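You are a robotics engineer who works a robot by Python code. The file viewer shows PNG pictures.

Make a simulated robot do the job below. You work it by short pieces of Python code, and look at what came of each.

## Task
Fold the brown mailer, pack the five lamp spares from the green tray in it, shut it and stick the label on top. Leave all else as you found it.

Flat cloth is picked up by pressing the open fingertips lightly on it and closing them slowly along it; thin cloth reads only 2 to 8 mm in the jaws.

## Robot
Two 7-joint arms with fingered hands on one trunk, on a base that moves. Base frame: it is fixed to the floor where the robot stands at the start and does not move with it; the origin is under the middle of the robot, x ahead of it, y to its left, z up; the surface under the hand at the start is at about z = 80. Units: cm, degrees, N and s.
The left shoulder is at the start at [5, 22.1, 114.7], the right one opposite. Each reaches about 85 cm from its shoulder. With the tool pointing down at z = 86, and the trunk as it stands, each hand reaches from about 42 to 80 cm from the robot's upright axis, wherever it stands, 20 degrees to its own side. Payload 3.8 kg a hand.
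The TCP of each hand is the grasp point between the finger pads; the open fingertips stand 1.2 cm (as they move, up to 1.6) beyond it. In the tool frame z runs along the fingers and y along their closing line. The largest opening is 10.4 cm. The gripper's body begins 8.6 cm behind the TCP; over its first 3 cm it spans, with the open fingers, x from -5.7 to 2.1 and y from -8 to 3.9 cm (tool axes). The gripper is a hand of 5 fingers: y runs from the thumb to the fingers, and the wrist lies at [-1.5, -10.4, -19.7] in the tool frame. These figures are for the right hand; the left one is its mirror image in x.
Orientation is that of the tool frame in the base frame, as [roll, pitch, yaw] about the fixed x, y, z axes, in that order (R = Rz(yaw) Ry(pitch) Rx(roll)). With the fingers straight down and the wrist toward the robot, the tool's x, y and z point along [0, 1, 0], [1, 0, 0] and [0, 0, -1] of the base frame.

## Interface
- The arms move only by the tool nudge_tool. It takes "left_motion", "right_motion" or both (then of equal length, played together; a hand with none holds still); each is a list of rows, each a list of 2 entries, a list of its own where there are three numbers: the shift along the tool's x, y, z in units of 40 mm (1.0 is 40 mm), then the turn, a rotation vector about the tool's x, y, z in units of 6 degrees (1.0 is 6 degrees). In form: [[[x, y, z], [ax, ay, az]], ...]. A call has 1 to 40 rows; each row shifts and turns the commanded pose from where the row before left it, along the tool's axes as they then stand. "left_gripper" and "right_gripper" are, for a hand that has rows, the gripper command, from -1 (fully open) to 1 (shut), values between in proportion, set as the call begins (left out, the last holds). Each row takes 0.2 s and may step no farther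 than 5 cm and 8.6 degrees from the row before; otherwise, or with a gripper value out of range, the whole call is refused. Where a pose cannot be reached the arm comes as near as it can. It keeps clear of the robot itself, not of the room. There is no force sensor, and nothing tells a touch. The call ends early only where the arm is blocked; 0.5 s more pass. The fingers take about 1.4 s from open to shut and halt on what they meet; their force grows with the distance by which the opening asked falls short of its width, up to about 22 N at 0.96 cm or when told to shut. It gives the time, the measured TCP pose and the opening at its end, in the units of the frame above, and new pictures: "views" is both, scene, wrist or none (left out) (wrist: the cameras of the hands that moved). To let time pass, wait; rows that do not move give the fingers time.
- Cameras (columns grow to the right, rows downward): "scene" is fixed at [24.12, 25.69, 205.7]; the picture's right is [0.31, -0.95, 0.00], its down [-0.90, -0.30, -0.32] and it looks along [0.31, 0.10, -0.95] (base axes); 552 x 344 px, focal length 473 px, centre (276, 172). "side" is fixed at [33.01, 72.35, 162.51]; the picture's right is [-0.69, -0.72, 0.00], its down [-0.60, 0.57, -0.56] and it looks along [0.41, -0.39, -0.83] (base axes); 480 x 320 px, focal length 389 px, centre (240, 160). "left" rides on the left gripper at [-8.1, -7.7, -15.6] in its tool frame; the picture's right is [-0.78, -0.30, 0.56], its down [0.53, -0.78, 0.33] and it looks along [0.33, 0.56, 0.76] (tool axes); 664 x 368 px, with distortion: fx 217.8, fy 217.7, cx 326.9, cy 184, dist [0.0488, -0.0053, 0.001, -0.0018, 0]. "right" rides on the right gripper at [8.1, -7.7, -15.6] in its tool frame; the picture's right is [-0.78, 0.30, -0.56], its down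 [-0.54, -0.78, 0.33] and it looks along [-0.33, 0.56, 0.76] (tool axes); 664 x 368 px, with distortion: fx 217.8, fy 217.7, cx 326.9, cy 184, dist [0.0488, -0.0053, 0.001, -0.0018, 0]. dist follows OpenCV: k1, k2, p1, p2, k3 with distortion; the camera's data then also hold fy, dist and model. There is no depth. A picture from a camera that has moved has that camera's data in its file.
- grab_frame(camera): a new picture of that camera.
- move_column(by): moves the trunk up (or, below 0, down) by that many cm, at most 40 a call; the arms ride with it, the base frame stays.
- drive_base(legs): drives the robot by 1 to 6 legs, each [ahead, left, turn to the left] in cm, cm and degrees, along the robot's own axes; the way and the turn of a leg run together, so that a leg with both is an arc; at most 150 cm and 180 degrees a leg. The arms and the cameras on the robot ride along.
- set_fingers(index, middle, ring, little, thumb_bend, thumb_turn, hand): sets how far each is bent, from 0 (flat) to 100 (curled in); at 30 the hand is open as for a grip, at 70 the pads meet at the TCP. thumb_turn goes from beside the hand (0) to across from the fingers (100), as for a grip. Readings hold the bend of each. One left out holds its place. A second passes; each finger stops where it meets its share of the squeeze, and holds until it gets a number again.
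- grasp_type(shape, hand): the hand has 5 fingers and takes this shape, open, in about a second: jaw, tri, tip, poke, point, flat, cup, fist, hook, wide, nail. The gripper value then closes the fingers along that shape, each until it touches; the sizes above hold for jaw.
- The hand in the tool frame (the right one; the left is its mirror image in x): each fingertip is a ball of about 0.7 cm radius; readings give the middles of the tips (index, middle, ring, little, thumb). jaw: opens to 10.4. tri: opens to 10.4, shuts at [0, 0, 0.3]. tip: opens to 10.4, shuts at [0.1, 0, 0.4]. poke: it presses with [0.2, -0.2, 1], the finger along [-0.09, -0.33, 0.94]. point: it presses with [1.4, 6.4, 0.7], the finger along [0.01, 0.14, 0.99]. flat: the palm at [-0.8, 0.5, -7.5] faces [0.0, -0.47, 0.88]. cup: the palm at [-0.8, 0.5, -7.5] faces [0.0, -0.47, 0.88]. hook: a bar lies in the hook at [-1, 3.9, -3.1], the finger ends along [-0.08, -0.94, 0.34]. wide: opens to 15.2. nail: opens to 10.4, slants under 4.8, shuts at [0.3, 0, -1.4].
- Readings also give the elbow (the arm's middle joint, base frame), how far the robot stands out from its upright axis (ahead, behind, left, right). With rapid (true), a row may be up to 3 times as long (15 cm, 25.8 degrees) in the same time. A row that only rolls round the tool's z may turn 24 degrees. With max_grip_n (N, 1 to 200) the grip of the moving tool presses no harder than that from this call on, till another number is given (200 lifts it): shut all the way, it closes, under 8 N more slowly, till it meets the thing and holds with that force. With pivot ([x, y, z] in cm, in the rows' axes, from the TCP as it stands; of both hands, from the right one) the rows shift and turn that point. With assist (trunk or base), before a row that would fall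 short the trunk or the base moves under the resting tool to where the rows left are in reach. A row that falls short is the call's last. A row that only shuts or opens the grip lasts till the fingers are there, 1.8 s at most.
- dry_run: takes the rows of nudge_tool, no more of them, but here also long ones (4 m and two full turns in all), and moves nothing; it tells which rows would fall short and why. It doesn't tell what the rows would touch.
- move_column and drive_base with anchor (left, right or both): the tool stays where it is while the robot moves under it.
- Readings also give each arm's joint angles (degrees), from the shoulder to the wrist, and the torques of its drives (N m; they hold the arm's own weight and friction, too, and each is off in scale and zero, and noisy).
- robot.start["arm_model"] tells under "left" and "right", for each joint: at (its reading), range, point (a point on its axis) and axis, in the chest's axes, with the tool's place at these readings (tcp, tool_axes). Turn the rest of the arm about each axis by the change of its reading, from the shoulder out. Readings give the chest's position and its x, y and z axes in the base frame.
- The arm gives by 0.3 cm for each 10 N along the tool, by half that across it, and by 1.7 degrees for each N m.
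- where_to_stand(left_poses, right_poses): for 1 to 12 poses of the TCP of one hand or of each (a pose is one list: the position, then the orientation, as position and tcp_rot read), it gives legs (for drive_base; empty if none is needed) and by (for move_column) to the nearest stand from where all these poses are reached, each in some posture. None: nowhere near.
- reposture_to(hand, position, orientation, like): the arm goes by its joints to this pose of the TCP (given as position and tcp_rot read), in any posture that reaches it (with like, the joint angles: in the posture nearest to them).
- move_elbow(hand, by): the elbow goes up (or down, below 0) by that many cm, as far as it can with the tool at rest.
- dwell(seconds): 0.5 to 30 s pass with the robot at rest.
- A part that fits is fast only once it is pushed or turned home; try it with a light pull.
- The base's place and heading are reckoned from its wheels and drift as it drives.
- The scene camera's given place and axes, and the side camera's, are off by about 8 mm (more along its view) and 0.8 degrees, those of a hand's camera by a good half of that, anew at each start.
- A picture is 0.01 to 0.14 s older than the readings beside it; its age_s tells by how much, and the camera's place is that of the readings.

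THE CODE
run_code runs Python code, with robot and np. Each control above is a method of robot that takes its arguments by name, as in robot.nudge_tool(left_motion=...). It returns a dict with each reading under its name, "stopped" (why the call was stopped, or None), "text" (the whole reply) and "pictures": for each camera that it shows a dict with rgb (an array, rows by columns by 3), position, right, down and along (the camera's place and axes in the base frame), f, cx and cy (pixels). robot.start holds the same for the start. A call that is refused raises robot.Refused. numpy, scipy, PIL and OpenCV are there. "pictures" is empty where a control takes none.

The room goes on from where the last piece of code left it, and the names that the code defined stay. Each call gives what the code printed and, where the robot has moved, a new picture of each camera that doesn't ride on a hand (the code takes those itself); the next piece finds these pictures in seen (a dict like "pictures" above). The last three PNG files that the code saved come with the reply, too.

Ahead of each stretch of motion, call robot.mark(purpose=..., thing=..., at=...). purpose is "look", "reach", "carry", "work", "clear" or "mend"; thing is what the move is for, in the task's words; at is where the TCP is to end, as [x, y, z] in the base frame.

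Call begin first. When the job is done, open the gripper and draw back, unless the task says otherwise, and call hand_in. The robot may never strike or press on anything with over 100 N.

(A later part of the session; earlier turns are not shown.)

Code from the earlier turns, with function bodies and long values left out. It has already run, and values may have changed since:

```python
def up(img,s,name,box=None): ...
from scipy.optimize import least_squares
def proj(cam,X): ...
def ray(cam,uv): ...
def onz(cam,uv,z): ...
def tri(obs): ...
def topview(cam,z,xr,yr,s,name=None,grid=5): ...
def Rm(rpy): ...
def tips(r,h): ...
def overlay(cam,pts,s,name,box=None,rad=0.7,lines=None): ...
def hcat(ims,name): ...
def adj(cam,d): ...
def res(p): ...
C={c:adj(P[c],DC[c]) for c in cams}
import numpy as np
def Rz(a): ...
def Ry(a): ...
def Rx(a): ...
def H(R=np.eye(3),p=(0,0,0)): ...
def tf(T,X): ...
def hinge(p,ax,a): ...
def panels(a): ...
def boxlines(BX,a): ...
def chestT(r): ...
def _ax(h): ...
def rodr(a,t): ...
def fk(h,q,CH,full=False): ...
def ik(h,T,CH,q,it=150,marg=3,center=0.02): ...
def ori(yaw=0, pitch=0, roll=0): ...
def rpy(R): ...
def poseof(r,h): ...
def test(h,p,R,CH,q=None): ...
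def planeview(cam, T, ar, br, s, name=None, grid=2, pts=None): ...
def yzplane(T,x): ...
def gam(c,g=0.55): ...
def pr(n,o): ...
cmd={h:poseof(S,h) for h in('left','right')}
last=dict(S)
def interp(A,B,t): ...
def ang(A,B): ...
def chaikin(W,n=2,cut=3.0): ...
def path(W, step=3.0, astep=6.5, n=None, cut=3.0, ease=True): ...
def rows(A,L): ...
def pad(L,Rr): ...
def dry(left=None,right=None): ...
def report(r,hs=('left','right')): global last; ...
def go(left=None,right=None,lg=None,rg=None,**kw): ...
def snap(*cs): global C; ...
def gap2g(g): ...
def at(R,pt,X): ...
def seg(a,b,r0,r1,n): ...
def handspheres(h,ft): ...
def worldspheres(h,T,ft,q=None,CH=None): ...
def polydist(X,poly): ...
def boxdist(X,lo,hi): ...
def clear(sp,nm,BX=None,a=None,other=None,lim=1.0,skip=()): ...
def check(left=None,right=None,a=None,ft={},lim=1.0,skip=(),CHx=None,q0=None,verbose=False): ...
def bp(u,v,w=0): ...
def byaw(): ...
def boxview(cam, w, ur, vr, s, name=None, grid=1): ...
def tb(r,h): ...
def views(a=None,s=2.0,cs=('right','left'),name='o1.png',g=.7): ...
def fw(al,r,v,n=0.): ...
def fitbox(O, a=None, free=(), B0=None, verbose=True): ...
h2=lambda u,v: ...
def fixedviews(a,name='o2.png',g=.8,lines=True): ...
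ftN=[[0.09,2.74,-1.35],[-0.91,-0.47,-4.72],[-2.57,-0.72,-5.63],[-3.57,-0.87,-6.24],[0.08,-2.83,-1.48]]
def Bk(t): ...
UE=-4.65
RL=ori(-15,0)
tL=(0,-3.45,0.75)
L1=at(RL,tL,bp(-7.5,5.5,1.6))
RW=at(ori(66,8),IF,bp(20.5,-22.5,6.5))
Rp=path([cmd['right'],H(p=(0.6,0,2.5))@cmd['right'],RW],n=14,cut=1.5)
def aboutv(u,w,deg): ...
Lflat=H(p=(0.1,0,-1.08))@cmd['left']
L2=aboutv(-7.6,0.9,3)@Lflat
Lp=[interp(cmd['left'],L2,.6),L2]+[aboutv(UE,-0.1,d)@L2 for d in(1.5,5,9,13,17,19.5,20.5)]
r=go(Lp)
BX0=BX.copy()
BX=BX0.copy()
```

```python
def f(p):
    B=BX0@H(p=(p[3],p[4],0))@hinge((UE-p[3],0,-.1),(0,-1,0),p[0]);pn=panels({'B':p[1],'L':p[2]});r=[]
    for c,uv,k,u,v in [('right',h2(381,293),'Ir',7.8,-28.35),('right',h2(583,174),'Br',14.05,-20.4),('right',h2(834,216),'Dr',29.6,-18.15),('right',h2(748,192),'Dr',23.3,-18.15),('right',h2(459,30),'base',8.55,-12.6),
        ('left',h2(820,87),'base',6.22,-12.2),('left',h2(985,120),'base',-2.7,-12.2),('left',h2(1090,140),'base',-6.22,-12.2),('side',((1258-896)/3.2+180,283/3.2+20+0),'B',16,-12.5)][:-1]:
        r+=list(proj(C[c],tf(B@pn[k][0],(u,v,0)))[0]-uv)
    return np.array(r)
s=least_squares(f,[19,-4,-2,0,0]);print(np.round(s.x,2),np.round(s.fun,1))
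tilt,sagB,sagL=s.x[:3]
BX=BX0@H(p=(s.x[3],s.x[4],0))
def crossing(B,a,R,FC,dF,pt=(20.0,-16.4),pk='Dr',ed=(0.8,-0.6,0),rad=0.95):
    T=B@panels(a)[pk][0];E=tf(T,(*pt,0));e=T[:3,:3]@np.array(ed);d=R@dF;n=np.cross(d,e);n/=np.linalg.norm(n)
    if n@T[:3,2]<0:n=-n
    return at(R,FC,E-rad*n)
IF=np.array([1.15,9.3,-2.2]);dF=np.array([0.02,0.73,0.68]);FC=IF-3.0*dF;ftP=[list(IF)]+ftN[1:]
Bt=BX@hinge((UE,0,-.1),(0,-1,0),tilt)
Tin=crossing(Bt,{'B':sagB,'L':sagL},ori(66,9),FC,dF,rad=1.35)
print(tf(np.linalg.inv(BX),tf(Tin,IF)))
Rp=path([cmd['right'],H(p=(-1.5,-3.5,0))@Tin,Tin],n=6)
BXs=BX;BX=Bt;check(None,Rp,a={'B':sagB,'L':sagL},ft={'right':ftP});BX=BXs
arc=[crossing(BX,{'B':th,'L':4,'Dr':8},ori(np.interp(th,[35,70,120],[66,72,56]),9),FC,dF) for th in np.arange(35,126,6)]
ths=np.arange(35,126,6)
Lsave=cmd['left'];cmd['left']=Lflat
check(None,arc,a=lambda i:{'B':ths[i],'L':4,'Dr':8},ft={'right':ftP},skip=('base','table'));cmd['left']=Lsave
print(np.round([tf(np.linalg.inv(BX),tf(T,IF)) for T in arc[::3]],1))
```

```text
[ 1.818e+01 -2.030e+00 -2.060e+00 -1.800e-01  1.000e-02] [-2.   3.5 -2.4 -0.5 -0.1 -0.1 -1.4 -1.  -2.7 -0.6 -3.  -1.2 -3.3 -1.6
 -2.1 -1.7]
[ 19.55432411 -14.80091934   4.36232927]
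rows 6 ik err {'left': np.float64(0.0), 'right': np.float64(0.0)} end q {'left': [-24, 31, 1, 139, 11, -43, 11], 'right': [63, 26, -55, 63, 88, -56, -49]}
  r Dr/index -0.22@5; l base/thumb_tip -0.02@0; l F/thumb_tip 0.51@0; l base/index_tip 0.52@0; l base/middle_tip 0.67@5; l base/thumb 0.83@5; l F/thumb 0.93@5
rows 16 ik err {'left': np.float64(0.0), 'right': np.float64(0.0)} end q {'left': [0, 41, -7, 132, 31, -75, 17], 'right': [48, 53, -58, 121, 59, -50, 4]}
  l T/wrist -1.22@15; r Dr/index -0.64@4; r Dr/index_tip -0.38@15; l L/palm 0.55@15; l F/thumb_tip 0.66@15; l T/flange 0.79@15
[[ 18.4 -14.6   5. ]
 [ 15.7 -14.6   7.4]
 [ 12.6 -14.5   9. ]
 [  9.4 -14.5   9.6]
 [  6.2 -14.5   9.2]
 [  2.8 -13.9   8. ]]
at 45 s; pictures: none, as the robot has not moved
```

```python
Tin=H(p=(0,0,-0.2))@Tin
Rp=path([cmd['right'],H(p=(-1.5,-3.5,0))@Tin,Tin],n=6)
robot.mark(purpose='reach',thing='underside of the lid flap',at=list(Tin[:3,3]))
r=go(None,Rp);print(r['right_fingertips'][0],tb(r,'right')[0])
Lhold=aboutv(-7.6,0.9,-4.5)@Lflat
Lp=[aboutv(UE,-0.1,d)@L2 for d in(18.5,14.5,10,5.5,1.5)]+[Lflat,interp(Lflat,Lhold,.6),Lhold]
arcT=lambda th:crossing(BX,{'B':th,'L':2,'Dr':5},ori(np.interp(th,[35,70,120],[66,72,56]),9),FC,dF)
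Rp=[interp(Tin,arcT(33),t) for t in np.linspace(1/8,1,8)]
robot.mark(purpose='work',thing='back wall of the mailer',at=list(arcT(75)[:3,3]))
r=go(Lp,Rp);print(tb(r,'left'),tb(r,'right')[0])
snap();views({'B':33,'L':2,'Dr':5});fixedviews({'B':33,'L':2,'Dr':5})
```

```text
>> None ["right joints allow a turn about the tool's z of: [160.0, -30.0]"]
left [41.37, 21.6, 81.87] [157.3, -5.7, 76.0] off [-0.11  0.13  0.11] 0.2 gap 5.66 q [-25, 31, 1, 139, 12, -44, 11]
right [62.59, -6.77, 80.97] [171.3, 0.1, 155.8] off [-0.1   0.08  0.24] 0.4 gap 11.02 q [64, 26, -57, 63, 88, -55, -48]
[1.09, 9.62, -2.5] [ 19.65 -14.48   4.69]
>> None ["left joints allow a turn about the tool's z of: [210.0, -90.0]", "right joints allow a turn about the tool's z of: [160.0, -40.0]"]
left [42.24, 21.72, 81.71] [-176.3, 0.8, 75.0] off [0.14 0.25 0.53] 0.7 gap 5.53 q [3, 37, -6, 130, 32, -81, 14]
right [61.94, -6.66, 80.83] [171.2, 0.1, 155.8] off [ 0.01  0.03 -0.07] 0.3 gap 11.0 q [63, 28, -57, 66, 88, -54, -46]
[[-0.64  3.5   0.89]
 [-0.11  5.17  0.91]
 [ 0.4   6.58  1.26]
 [ 1.04  8.14  2.6 ]
 [-7.25  5.72  1.44]] [ 18.91 -14.33   4.36]
at 49 s; pictures: scene, side, o1.png, o2.png
```

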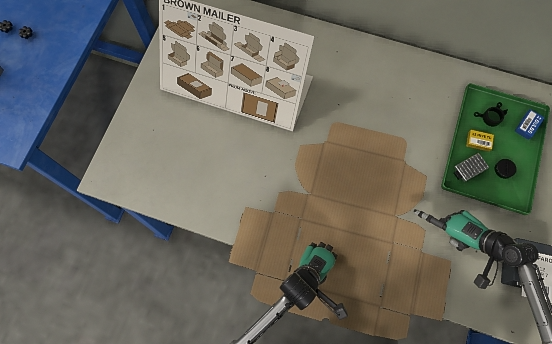

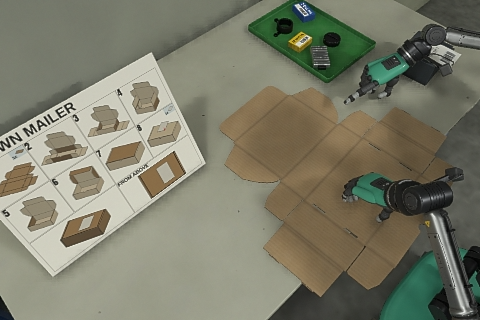

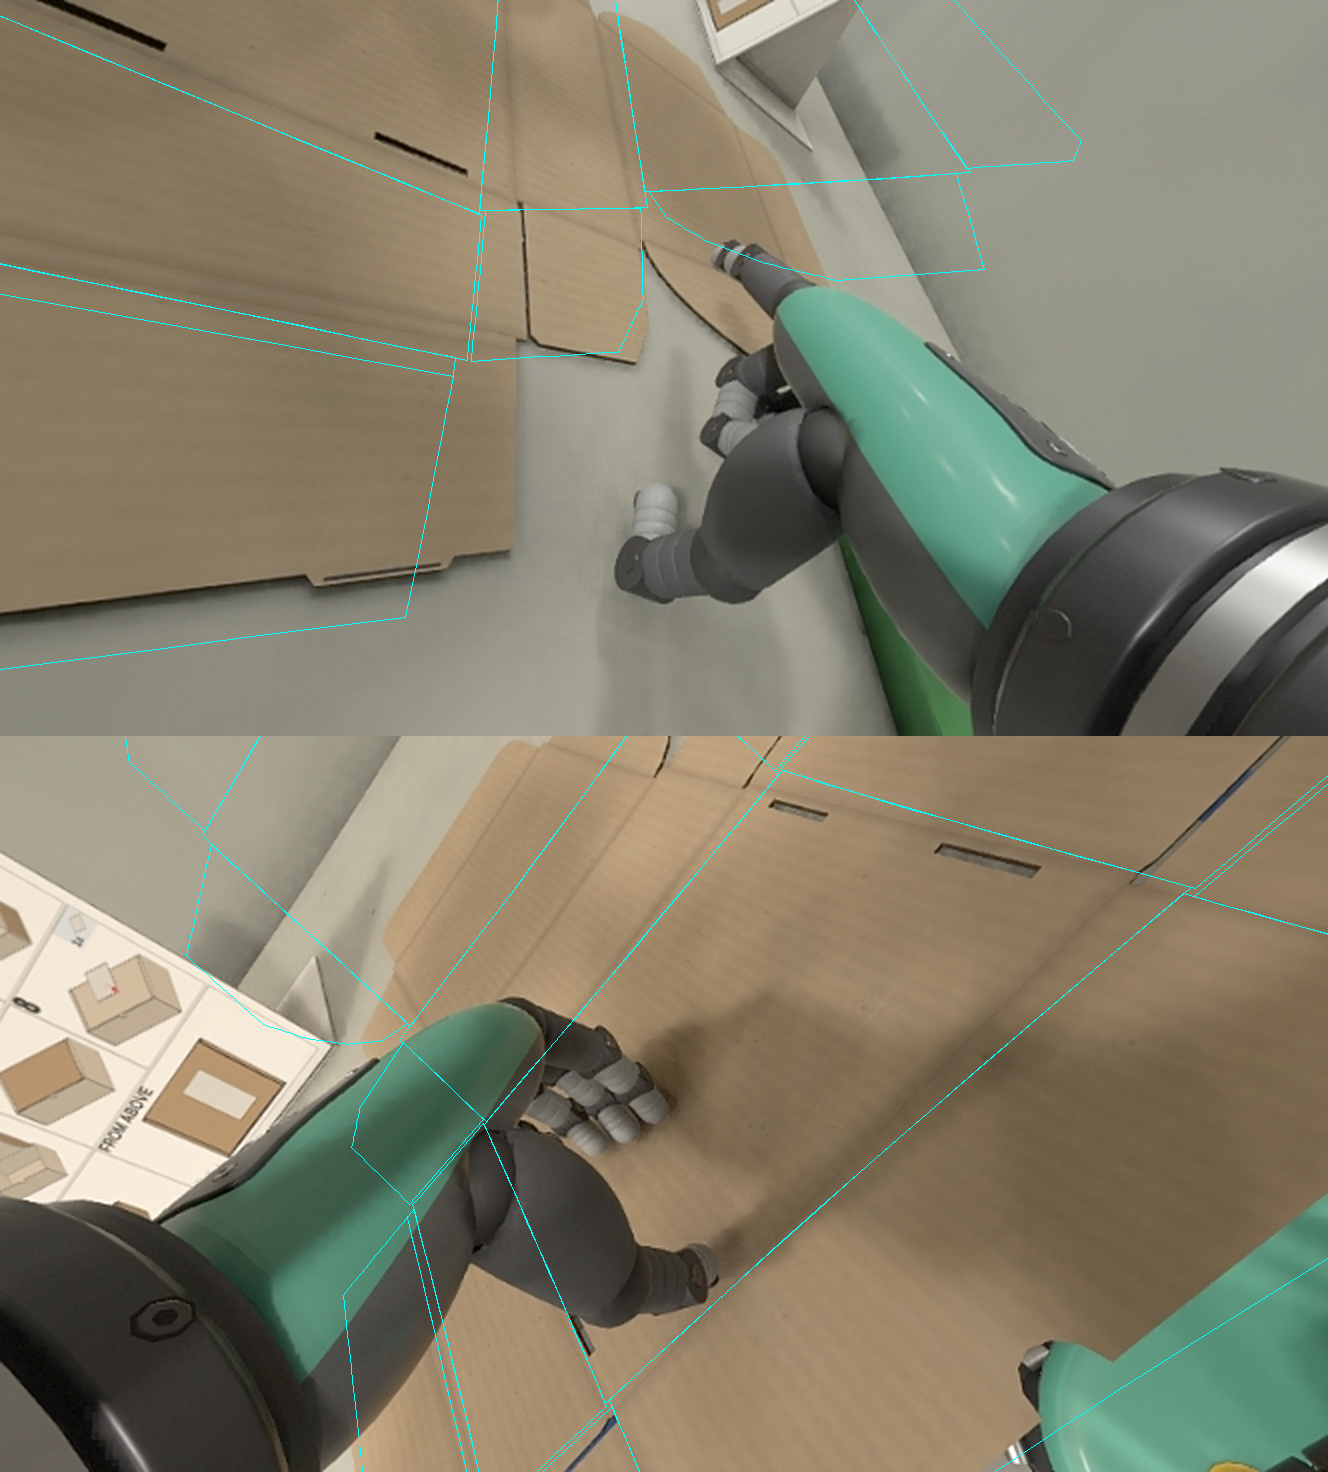

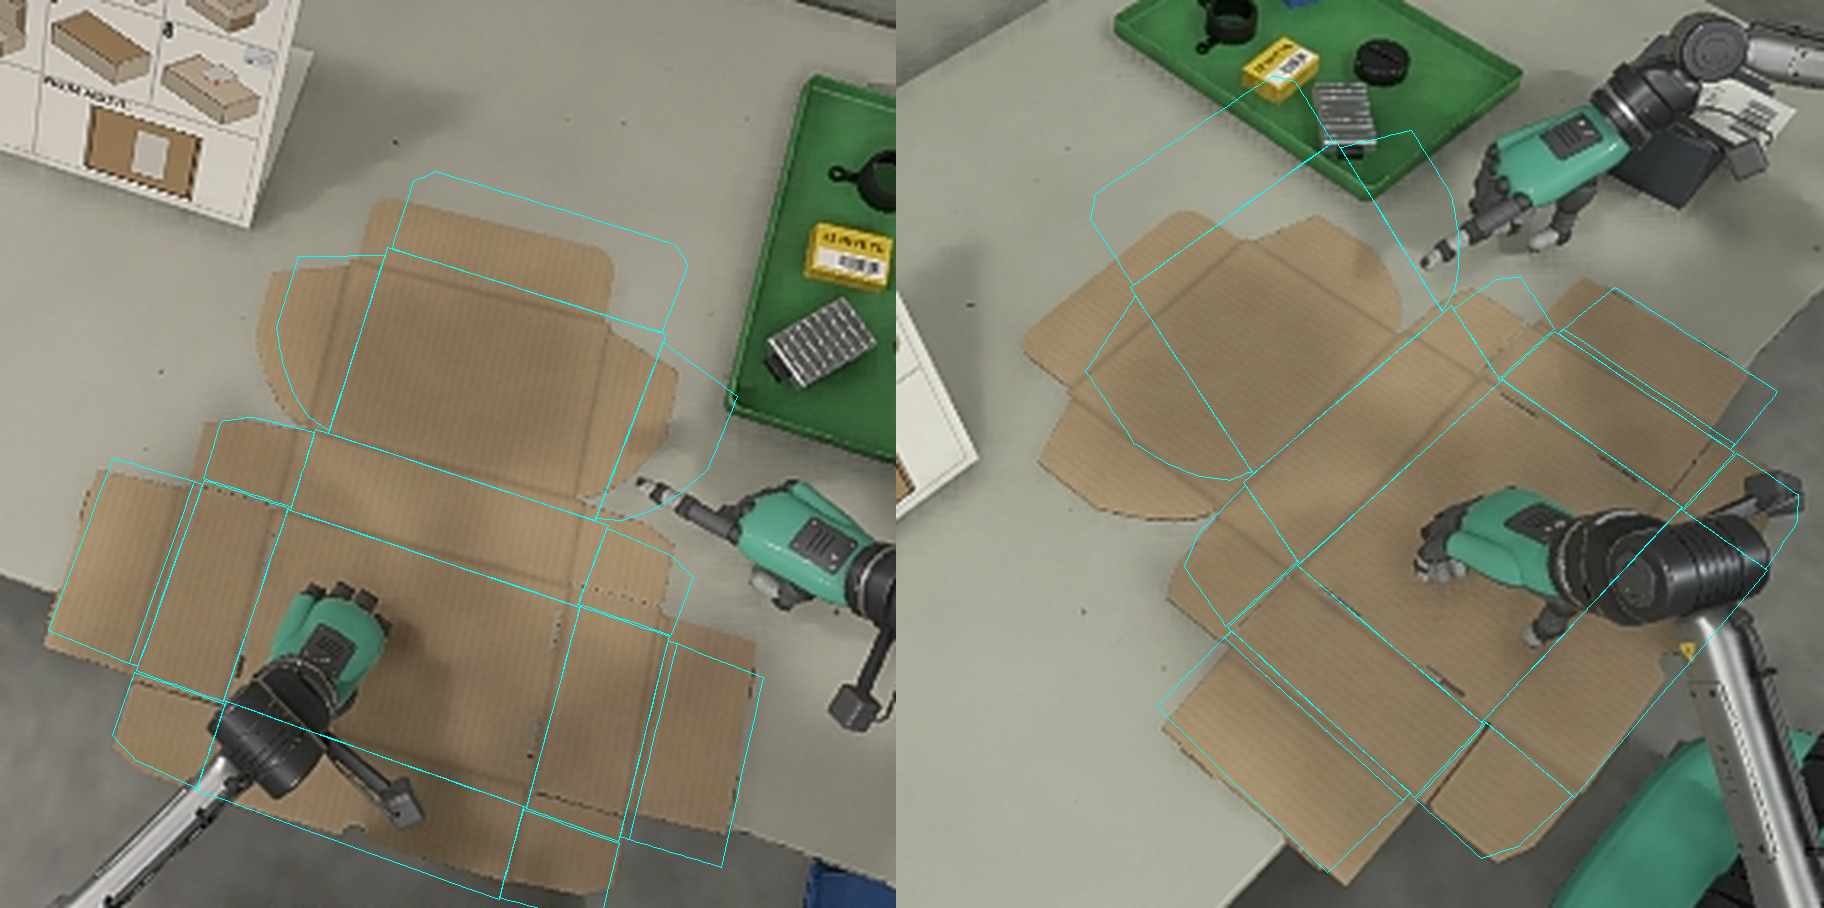

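```python
O=[('right',h2(467,174),'base',6.22,-12.2),('right',h2(376,135),'base',2.7,-12.2),('right',h2(164,48),'base',-2.7,-12.2),('right',h2(511,550),'Ir',7.8,-28.35),
('left',h2(771,68),'base',6.22,-12.2),('left',h2(826,81),'base',2.7,-12.2),('left',h2(937,112),'base',-2.7,-12.2),('left',h2(1037,136),'base',-6.22,-12.2),
('side',((1165-896)/3.2+180,729/3.2+20),'Il',7.8,28.35),('side',((1345-896)/3.2+180,886/3.2+20),'Il',-7.8,28.35)]
BX,_=fitbox(O)
print(tb(last,'left'),tf(np.linalg.inv(BX),[[41.4,10,80.2],[41.4,20,80.2],[41.2,-3,80.2]]))
for yw in(-15,-25,-35):
  for v in(0,-3):
    T=at(ori(yw,0),tL,bp(-7.6,v,1.3));Tt=hinge((41.4,0,80.1),(0,-1,0),23)@T
    print(yw,v,test('left',Tt[:3,3],Tt[:3,:3],chestT(last),last['left_joint angles']))
```

```text
fit [46.46 17.41  3.34] () res cm [-0.16  0.22 -0.3   0.23 -0.2   0.24 -0.1   0.24 -0.17 -0.04 -0.17  0.02
 -0.17 -0.11 -0.19 -0.11 -0.3   0.19  0.04  0.23]
[[-0.98  2.94  0.89]
 [-0.33  4.56  0.91]
 [ 0.27  5.93  1.26]
 [ 1.02  7.44  2.6 ]
 [-7.42  5.63  1.44]] [[ -5.48206418  -7.09791546   0.        ]
 [ -4.89951346   2.88510185   0.        ]
 [ -6.43904047 -20.06418695   0.        ]]
-15 0 (array([-18.,  29., -12., 141.,  -2., -50.,  19.]), np.float64(0.0), array([-4., 36., 90.]))
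-15 -3 (array([-14.,  28., -19., 140.,  -8., -54.,  22.]), np.float64(0.0), array([-2., 35., 89.]))
-25 0 (array([-17.,  34., -11., 140.,   7., -48.,  10.]), np.float64(0.0), array([-2., 38., 91.]))
-25 -3 (array([-12.,  32., -18., 139.,   1., -52.,  13.]), np.float64(0.0), array([-1., 37., 90.]))
-35 0 (array([-15.,  39., -11., 139.,  17., -47.,   0.]), np.float64(0.0), array([-1., 40., 93.]))
-35 -3 (array([-10.,  37., -18., 139.,  11., -51.,   4.]), np.float64(0.0), array([ 0., 39., 91.]))
at 49 s; pictures: none, as the robot has not moved
```

```python
tL=(0.02,-3.59,0.34)
L1=at(ori(-12,0),(0,-4.3,0.35),bp(-7.7,0.5,1.7));c0=cmd['left']
Lp=path([c0,H(p=(0,0,1.7))@c0,L1],n=7,cut=1)
RW=at(ori(70,7),IF,bp(21.3,-22.5,7.0))
Rp=path([cmd['right'],RW],n=7)
check(Lp,Rp,a={},skip=('base','table'));print(dry(Lp,Rp))
robot.mark(purpose='mend',thing='lid flap of the mailer (go under it with a flat hand)',at=list(RW[:3,3]))
go(Lp[:2],Rp[:2]);r=go(Lp[2:],Rp[2:],lg=1-2*7/15.2)
r=report(robot.grasp_type(shape='flat',hand='right'))
print(r['left_fingertips'],r['right_fingertips'],r['right_bend']);print(tb(r,'left'),tb(r,'right'))
snap();views({})
```

```text
rows 7 ik err {'left': np.float64(0.0), 'right': np.float64(0.0)} end q {'left': [8, 34, -17, 132, 21, -82, 23], 'right': [74, 20, -53, 39, 94, -67, -67]}
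  l F/thumb_tip 0.94@0
every row is in reach
left fingertips at the last pose, as now bent (base frame): [[46.1, 15.4, 81.9], [46.5, 17.1, 82.0], [46.9, 18.6, 82.3], [47.4, 20.1, 83.6], [39.4, 17.5, 82.0]]
right fingertips at the last pose, as now bent (base frame): [[69.0, -3.5, 87.5], [67.5, -13.8, 88.5], [68.8, -14.7, 89.4], [69.9, -15.3, 90.0], [65.8, -15.3, 85.1]]
>> None ["left joints allow a turn about the tool's z of: [210.0, -90.0]", "right joints allow a turn about the tool's z of: [160.0, -30.0]"]
left [42.06, 21.24, 82.53] [-175.9, 0.8, 75.1] off [-0.11  0.18  0.  ] 0.3 gap 5.53 q [4, 37, -7, 131, 33, -83, 15]
right [63.1, -8.07, 81.63] [171.4, -0.1, 157.1] off [-0.1   0.09 -0.01] 0.2 gap 11.0 q [65, 26, -56, 61, 90, -58, -52]
>> None ["left joints allow a turn about the tool's z of: [220.0, -80.0]", "right joints allow a turn about the tool's z of: [150.0, -10.0]"]
left [42.98, 16.8, 82.13] [-180.0, -0.1, 77.9] off [ 0.03  0.24 -0.12] 0.1 gap 6.96 q [7, 32, -16, 132, 20, -82, 22]
right [66.96, -12.56, 83.99] [172.7, 0.0, 159.8] off [-0.09  0.07  0.11] 0.4 gap 11.01 q [73, 20, -53, 40, 94, -67, -66]
left [42.95, 16.81, 82.13] [-180.0, -0.1, 77.9] off [ 0.    0.25 -0.12] 0.1 gap 6.96 q [7, 32, -16, 132, 20, -82, 22]
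right [67.01, -12.6, 84.01] [173.0, -0.1, 160.0] off [-0.04  0.03  0.13] 0.1 gap 0.02 q [74, 20, -53, 40, 94, -67, -66]
[[-0.57, 4.17, 0.36], [1.08, 4.27, 0.42], [2.68, 4.25, -0.05], [4.37, 4.44, -1.33], [-0.01, -4.35, 0.36]] [[1.12, 9.59, -2.43], [-1.11, 10.02, -1.25], [-3.28, 8.86, -1.51], [-5.48, 6.87, -3.0], [4.7, 5.27, -4.59]] [0.0, 5.0, 8.0, 11.0, 34.0, 21.0]
[[ 0.33 -2.05  1.57]
 [ 0.87 -0.48  1.51]
 [ 1.27  1.06  1.98]
 [ 1.9   2.64  3.27]
 [-7.73  0.76  1.57]] [[ 21.4  -22.24   7.39]
 [ 23.67 -22.6    6.27]
 [ 25.19 -24.55   6.38]
 [ 26.36 -27.4    7.62]
 [ 16.31 -25.     9.02]]
at 52 s; pictures: scene, side, o1.png
```

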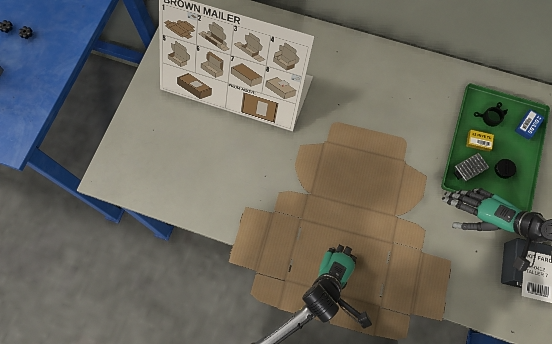

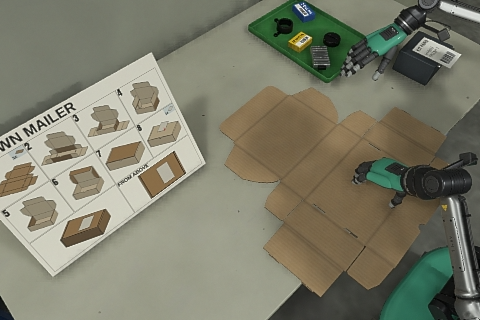

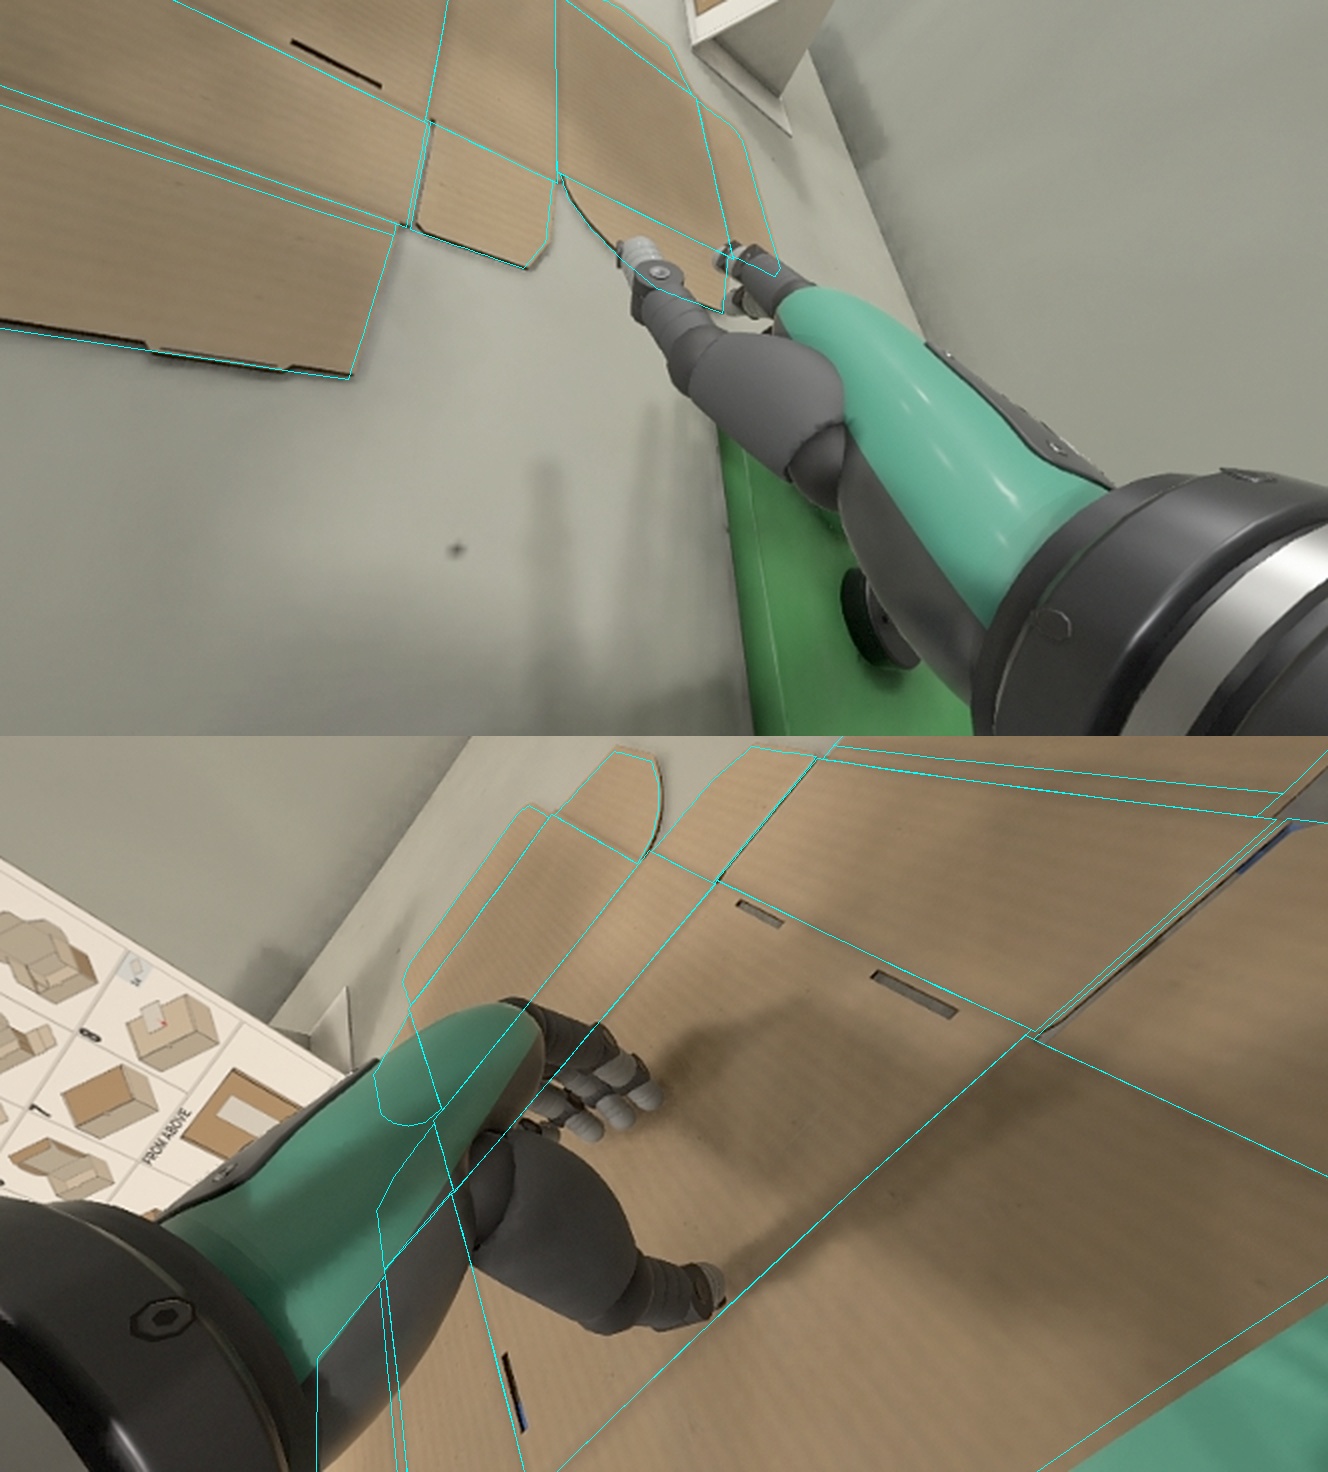

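```python
EDGE=lambda d:hinge((41.4,17,80.1),Rz(-0.4)@np.array([0,-1,0]),d)
Lflat=H(p=(0,0,-0.8))@cmd['left']
th_=tf(Lflat,(0,-4.35,0.36));L2=hinge(th_,(0,-1,0),2)@Lflat
Lp=[interp(cmd['left'],L2,.7)]+[EDGE(d)@L2 for d in(0.5,4,9,14,18,21,22)]
print(dry(Lp))
robot.mark(purpose='work',thing='base of the mailer (tip it up at the back)',at=list(Lp[-1][:3,3]))
r=go(Lp);print(tb(r,'left'),r['right_fingertips'],r['right_bend'])
snap();BX0=BX.copy();BX=EDGE(20)@BX0;views({'B':-2,'L':-2});BX=BX0.copy()
```

```text
every row is in reach
left fingertips at the last pose, as now bent (base frame): [[46.0, 15.2, 83.3], [46.3, 16.9, 83.5], [46.5, 18.5, 84.0], [46.4, 20.0, 85.4], [38.5, 17.6, 80.1]]
>> None ["left joints allow a turn about the tool's z of: [290.0, -40.0]"]
left [42.07, 16.65, 82.35] [156.7, -5.0, 78.8] off [-0.19  0.08  0.29] 0.4 gap 6.94 q [-16, 33, -13, 139, -5, -50, 27]
right [66.99, -12.58, 84.03] [172.8, -0.1, 160.0] off [-0.06  0.05  0.15] 0.2 gap 0.02 q [74, 20, -53, 40, 94, -67, -66]
[[-0.75 -2.16  3.41]
 [-0.23 -0.59  3.54]
 [-0.03  0.97  4.1 ]
 [ 0.04  2.57  5.5 ]
 [-8.11  0.63  0.11]] [[1.12, 9.59, -2.43], [-1.12, 10.61, -1.99], [-3.35, 9.67, -2.44], [-5.48, 7.51, -3.62], [4.11, 5.69, -4.77]] [0.0, 0.0, 0.0, 0.0, 70.0, 0.0]
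at 55 s; pictures: scene, side, o1.png
```

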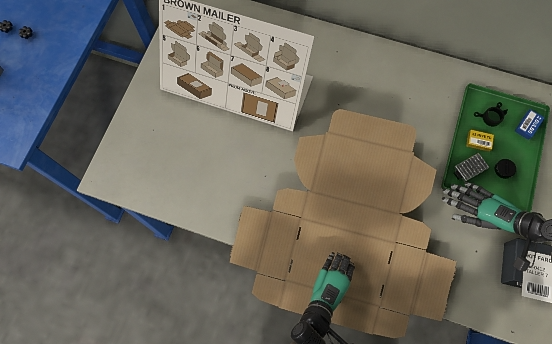

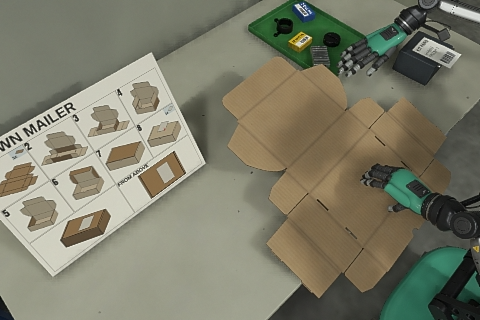

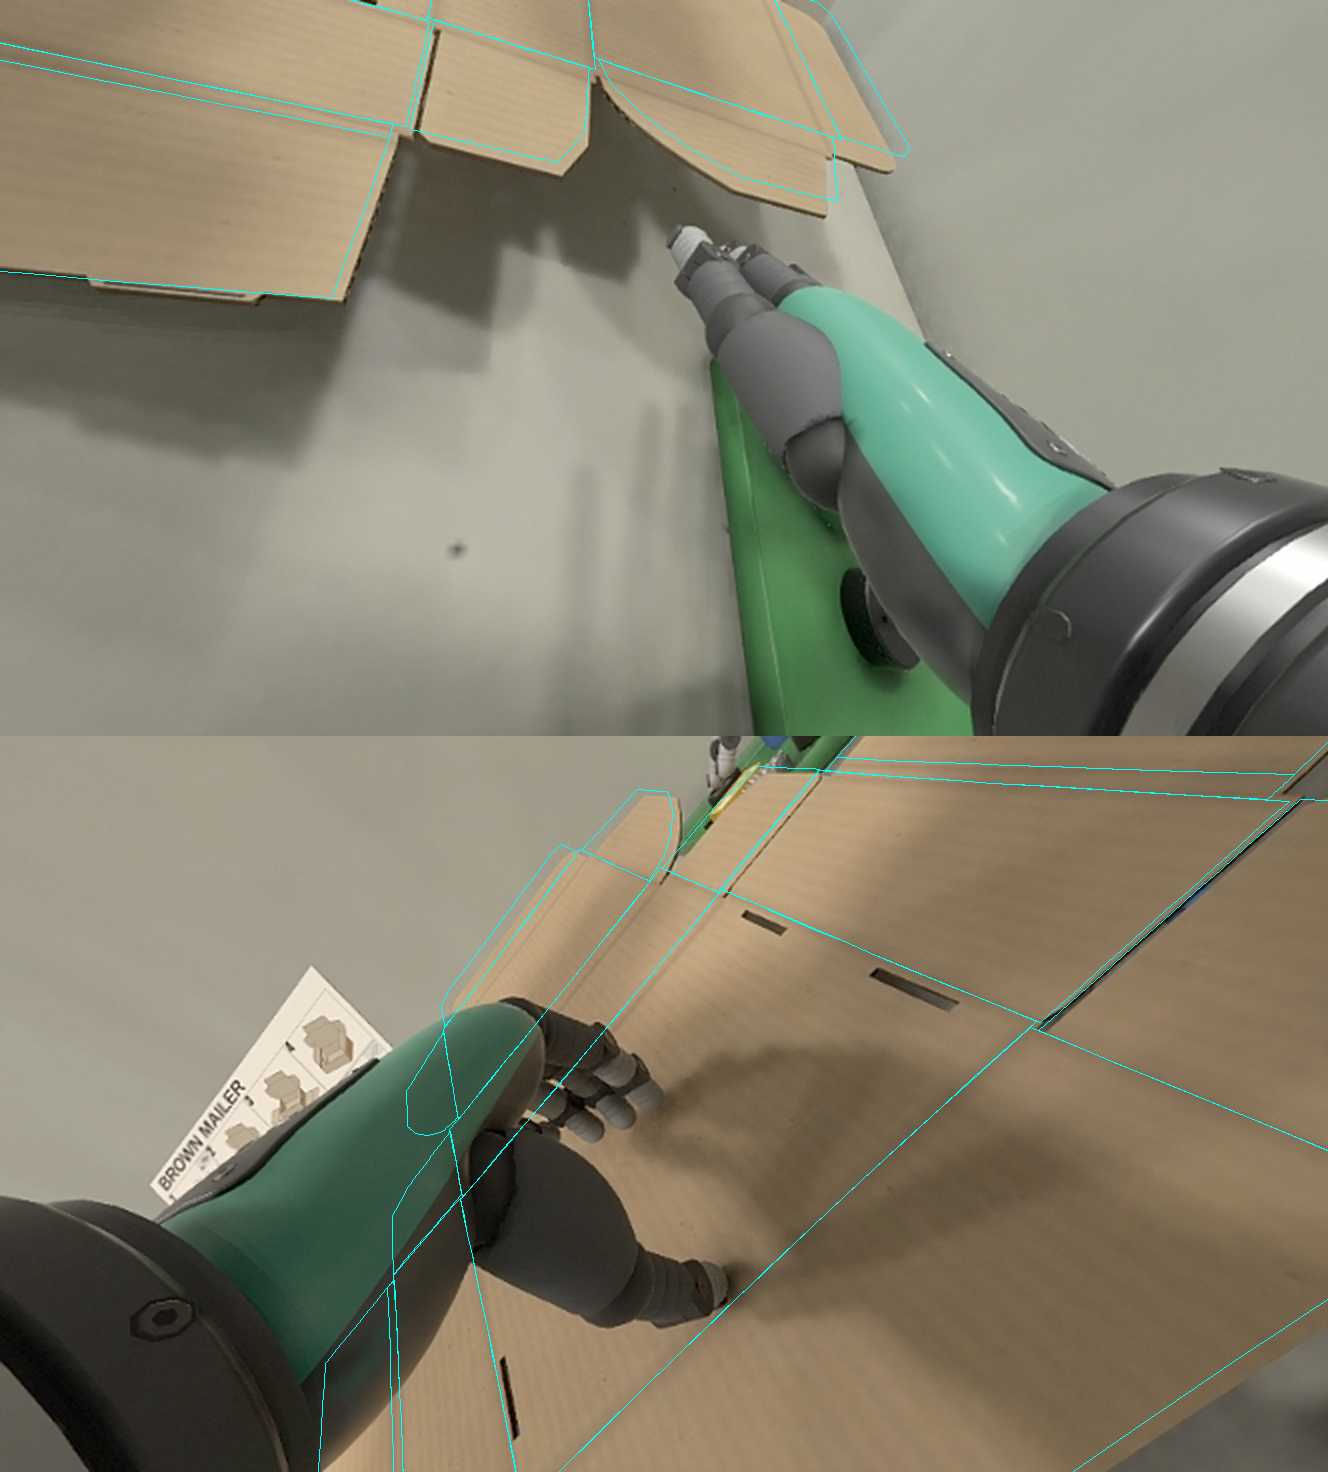

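```python
_hs=handspheres
def handspheres(h,ft):
    sp,nm=_hs(h,ft);ft=np.array(ft,float);m=1 if h=='right' else -1
    for i,(n,a) in enumerate(zip(['index','middle','ring','little'],[(1.0,2.7,-7.8),(-1.2,2.7,-7.8),(-3.0,2.5,-7.4),(-4.8,2,-7.4)])):
        if ft[i,1]>(7.2 if i==3 else 9.0):
            a=np.array(a)*[m,1,1];sp[nm==n]=np.array(seg(a,ft[i],1.05,.7,8)[:-1])
    if ft[4,0]*m>3:
        sp[nm=='thumb']=np.array(seg((2.2*m,-2,-9),(3.9*m,1.2,-7.3),1.9,1.25,3)+seg((3.9*m,1.2,-7.3),ft[4],1.1,.75,5)[1:-1])
    return sp,nm
IF=np.array([1.12,9.59,-2.43]);dF=np.array([0.01,0.79,0.61]);FC=IF-4.3*dF
cr=lambda B,a,R,rad=0.9:crossing(B,a,R,FC,dF,pt=(23.3,-18.15),ed=(1,-0.15,0),rad=rad)
Bt=EDGE(18.3)@BX
Tin=cr(Bt,{'B':-2,'L':-2},ori(63,22),1.35)
pre=H(p=-5.5*(Tin[:3,:3]@dF)*[1,1,0])@Tin
Rp=path([cmd['right'],pre,Tin],n=8,cut=1.5)
BXs=BX;BX=Bt;check(None,Rp,a={'B':-2,'L':-2},skip=('base',));BX=BXs
print(np.round(tf(np.linalg.inv(BX),tf(Tin,last['right_fingertips'])),1));print(dry(None,Rp))
ths=np.arange(28,126,6)
arcT=lambda th:cr(BX,{'B':th,'L':3,'Dr':5},ori(np.interp(th,[28,50,80,120],[63,72,84,80]),np.interp(th,[28,70,120],[22,22,15])))
arc=[arcT(t) for t in ths]
Lsave=cmd['left'];cmd['left']=Lflat
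check(None,arc,a=lambda i:{'B':ths[i],'L':3,'Dr':5},skip=('base','table'),q0={'right':[70,30,-55,50,90,-55,-50]});cmd['left']=Lsave
print(np.round([tf(np.linalg.inv(BX),tf(T,IF)) for T in arc[::3]],1))
print(dry(None,Rp+path([Tin]+arc,n=25,cut=0)))
```

```text
rows 8 ik err {'left': np.float64(0.0), 'right': np.float64(0.0)} end q {'left': [-16, 33, -14, 138, -6, -50, 27], 'right': [66, 10, -45, 34, 98, -52, -74]}
  l F/thumb_tip 0.18@7; r Dr/thumb_tip 0.37@7; r Dr/index 0.51@7; l F/thumb 0.85@7
[[ 24.3 -15.    6.1]
 [ 26.8 -15.2   6.1]
 [ 28.2 -17.2   6.2]
 [ 28.8 -20.4   6.5]
 [ 19.4 -17.4   6.8]]
every row is in reach
right fingertips at the last pose, as now bent (base frame): [[71.5, 3.9, 86.4], [74.0, 3.9, 86.4], [75.5, 2.0, 86.4], [76.3, -1.2, 86.7], [66.8, 1.3, 87.0]]
rows 17 ik err {'left': np.float64(0.0), 'right': np.float64(0.0)} end q {'left': [8, 36, -19, 131, 21, -80, 25], 'right': [49, 45, -49, 102, 93, -57, -45]}
  l T/wrist -0.61@16; r Dr/index_tip -0.53@16; r Dr/index -0.39@16; r Dr/thumb_tip -0.20@0; l F/thumb_tip 0.35@0; l L/palm 0.60@16; l L/little 0.62@16; l B/little 0.67@16; r Dr/thumb 0.93@0; l B/ring 0.96@16; l L/ring 0.99@16
[[ 23.5 -15.    5.9]
 [ 20.2 -14.7   9.6]
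 [ 15.9 -14.4  12.2]
 [ 11.1 -14.2  13.4]
 [  6.6 -14.3  13.2]
 [  2.3 -14.2  11.5]]
every row is in reach
right fingertips at the last pose, as now bent (base frame): [[48.2, 3.4, 90.9], [50.5, 4.0, 90.7], [52.5, 2.7, 90.9], [54.3, -0.1, 91.5], [44.4, -0.4, 92.1]]
at 55 s; pictures: scene, side
```

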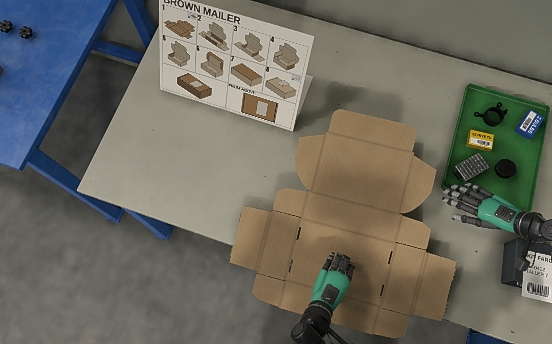

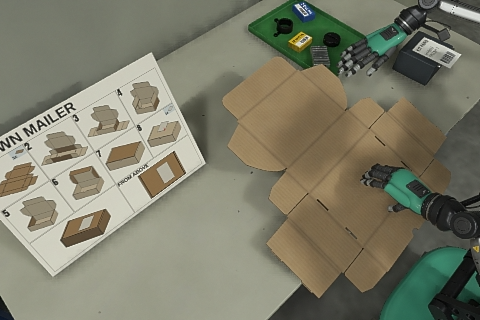

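```python
cr=lambda B,a,R,rad=0.9:crossing(B,a,R,FC,dF,pt=(22.4,-17.7),ed=(0.92,-0.38,0),rad=rad)
arcT=lambda th:cr(BX,{'B':th,'L':3,'Dr':5},ori(np.interp(th,[28,50,80,120],[67,76,86,80]),np.interp(th,[28,70,120],[22,22,15])))
Tin=cr(Bt,{'B':-2,'L':-2},ori(66,22),1.3)
pre=H(p=-5.5*(Tin[:3,:3]@dF)*[1,1,0])@Tin
Rp=path([cmd['right'],pre,Tin],n=8,cut=1.5)
BXs=BX;BX=Bt;check(None,Rp,a={'B':-2,'L':-2},skip=('base',));BX=BXs
arc=[arcT(t) for t in ths[:6]]
check(None,arc,a=lambda i:{'B':ths[i],'L':3,'Dr':5},skip=('base','table'),q0={'right':[70,30,-55,50,90,-55,-50]})
t=dry(None,Rp+[arcT(28)]);print(t)
assert 'every row' in t
robot.mark(purpose='reach',thing='underside of the lid flap',at=list(Tin[:3,3]))
r=go(None,Rp);print(tb(r,'right'))
snap();BX0=BX.copy();BX=Bt;views({'B':-2,'L':-2},cs=('right',),s=2.4);BX=BX0.copy()
```

```text
rows 8 ik err {'left': np.float64(0.0), 'right': np.float64(0.0)} end q {'left': [-16, 33, -14, 138, -6, -50, 27], 'right': [67, 10, -45, 32, 99, -54, -77]}
  l F/thumb_tip 0.18@7; r Dr/index 0.47@7; r Dr/thumb_tip 0.51@7; l F/thumb 0.85@7; r Dr/middle 0.94@7
rows 6 ik err {'left': np.float64(0.0), 'right': np.float64(0.0)} end q {'left': [-16, 33, -14, 138, -6, -50, 27], 'right': [66, 18, -48, 49, 103, -65, -73]}
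  l F/thumb -0.25@0; l F/thumb_tip -0.22@0; r Dr/index 0.08@5; r Dr/thumb_tip 0.09@0
every row is in reach
right fingertips at the last pose, as now bent (base frame): [[69.6, 4.5, 85.6], [72.1, 4.6, 85.6], [73.7, 2.8, 85.6], [74.7, -0.3, 85.9], [65.1, 1.5, 86.3]]
>> None ["right joints allow a turn about the tool's z of: [20.0, 0.0]"]
left [42.19, 16.69, 82.31] [156.6, -5.0, 78.6] off [-0.07  0.12  0.25] 0.5 gap 7.03 q [-16, 33, -13, 139, -5, -50, 27]
right [68.12, -3.19, 80.22] [158.0, -0.1, 155.9] off [-0.03  0.16 -0.04] 0.1 gap 0.02 q [67, 11, -48, 35, 101, -53, -75]
[[ 23.12 -14.23   5.87]
 [ 25.62 -14.27   5.84]
 [ 27.12 -16.22   5.9 ]
 [ 27.98 -19.27   6.25]
 [ 18.39 -16.84   6.58]]
at 57 s; pictures: scene, side, o1.png
```

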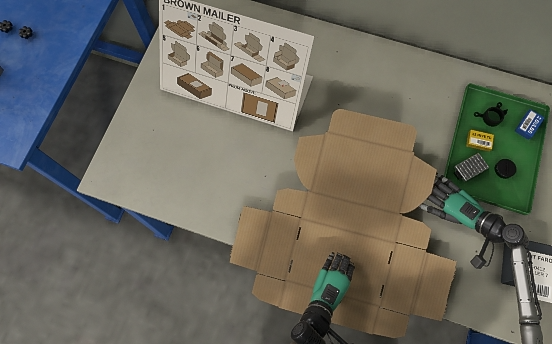

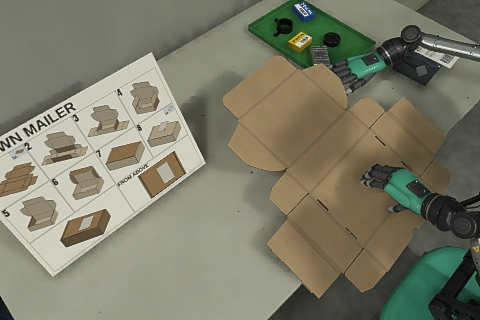

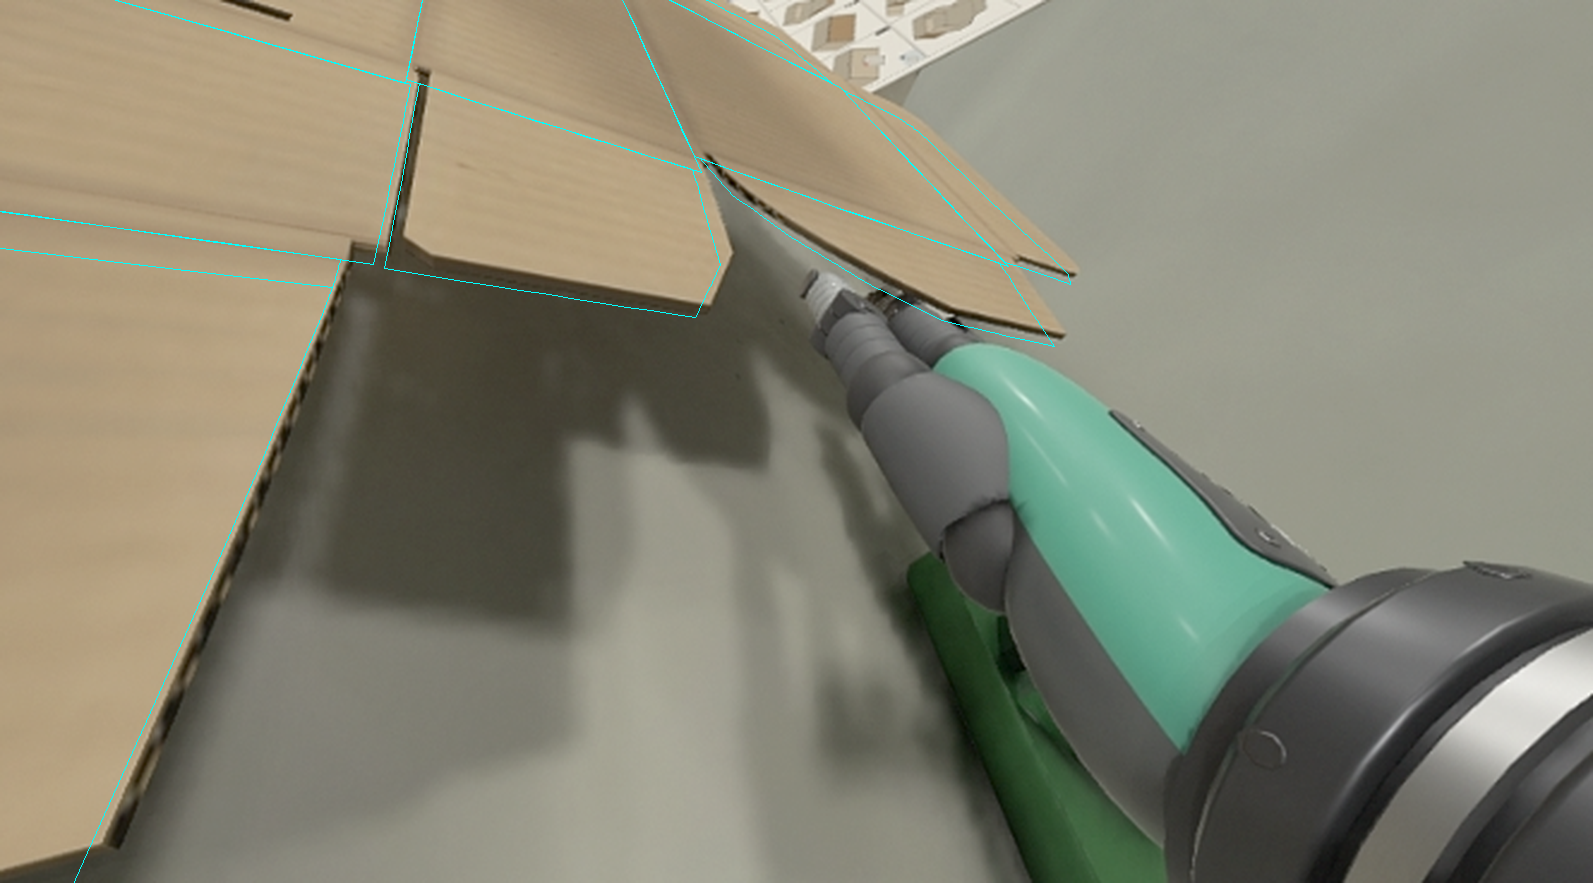

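```python
Lpr=H(p=(0,0,-0.5))@Lflat
Lhold=hinge(th_,(0,-1,0),-2.0)@H(p=(0,0,-0.4))@Lflat
Lp=[EDGE(20.5)@H(p=(0,0,-0.25))@Lflat]+[EDGE(d)@Lpr for d in(18,15,11.5,8,4.5,1.5)]+[Lhold,Lhold]
Rp=[interp(Tin,arcT(27),t) for t in(0,.2,.5,.8,1,1,1,1,1)]
robot.mark(purpose='work',thing='back wall of the mailer',at=list(arcT(75)[:3,3]))
r=go(Lp,Rp);print(tb(r,'left'),tb(r,'right')[0])
snap();views({'B':27,'L':3,'Dr':5});fixedviews({'B':27,'L':3,'Dr':5})
```

```text
>> None ["left joints allow a turn about the tool's z of: [220.0, -80.0]", "right joints allow a turn about the tool's z of: [20.0, 0.0]"]
left [43.05, 16.74, 81.57] [-179.4, 0.1, 77.9] off [0.1  0.18 0.67] 1.4 gap 7.2 q [7, 32, -16, 131, 20, -82, 22]
right [67.64, -3.38, 79.47] [158.1, -0.1, 156.7] off [-0.06 -0.01 -0.06] 0.3 gap 0.02 q [66, 11, -47, 35, 102, -53, -76]
[[ 0.42 -2.12  0.97]
 [ 0.89 -0.48  0.99]
 [ 1.37  0.99  1.37]
 [ 2.01  2.56  2.65]
 [-7.57  0.65  1.  ]] [ 22.45 -14.33   5.11]
at 59 s; pictures: scene, side, o1.png, o2.png
```

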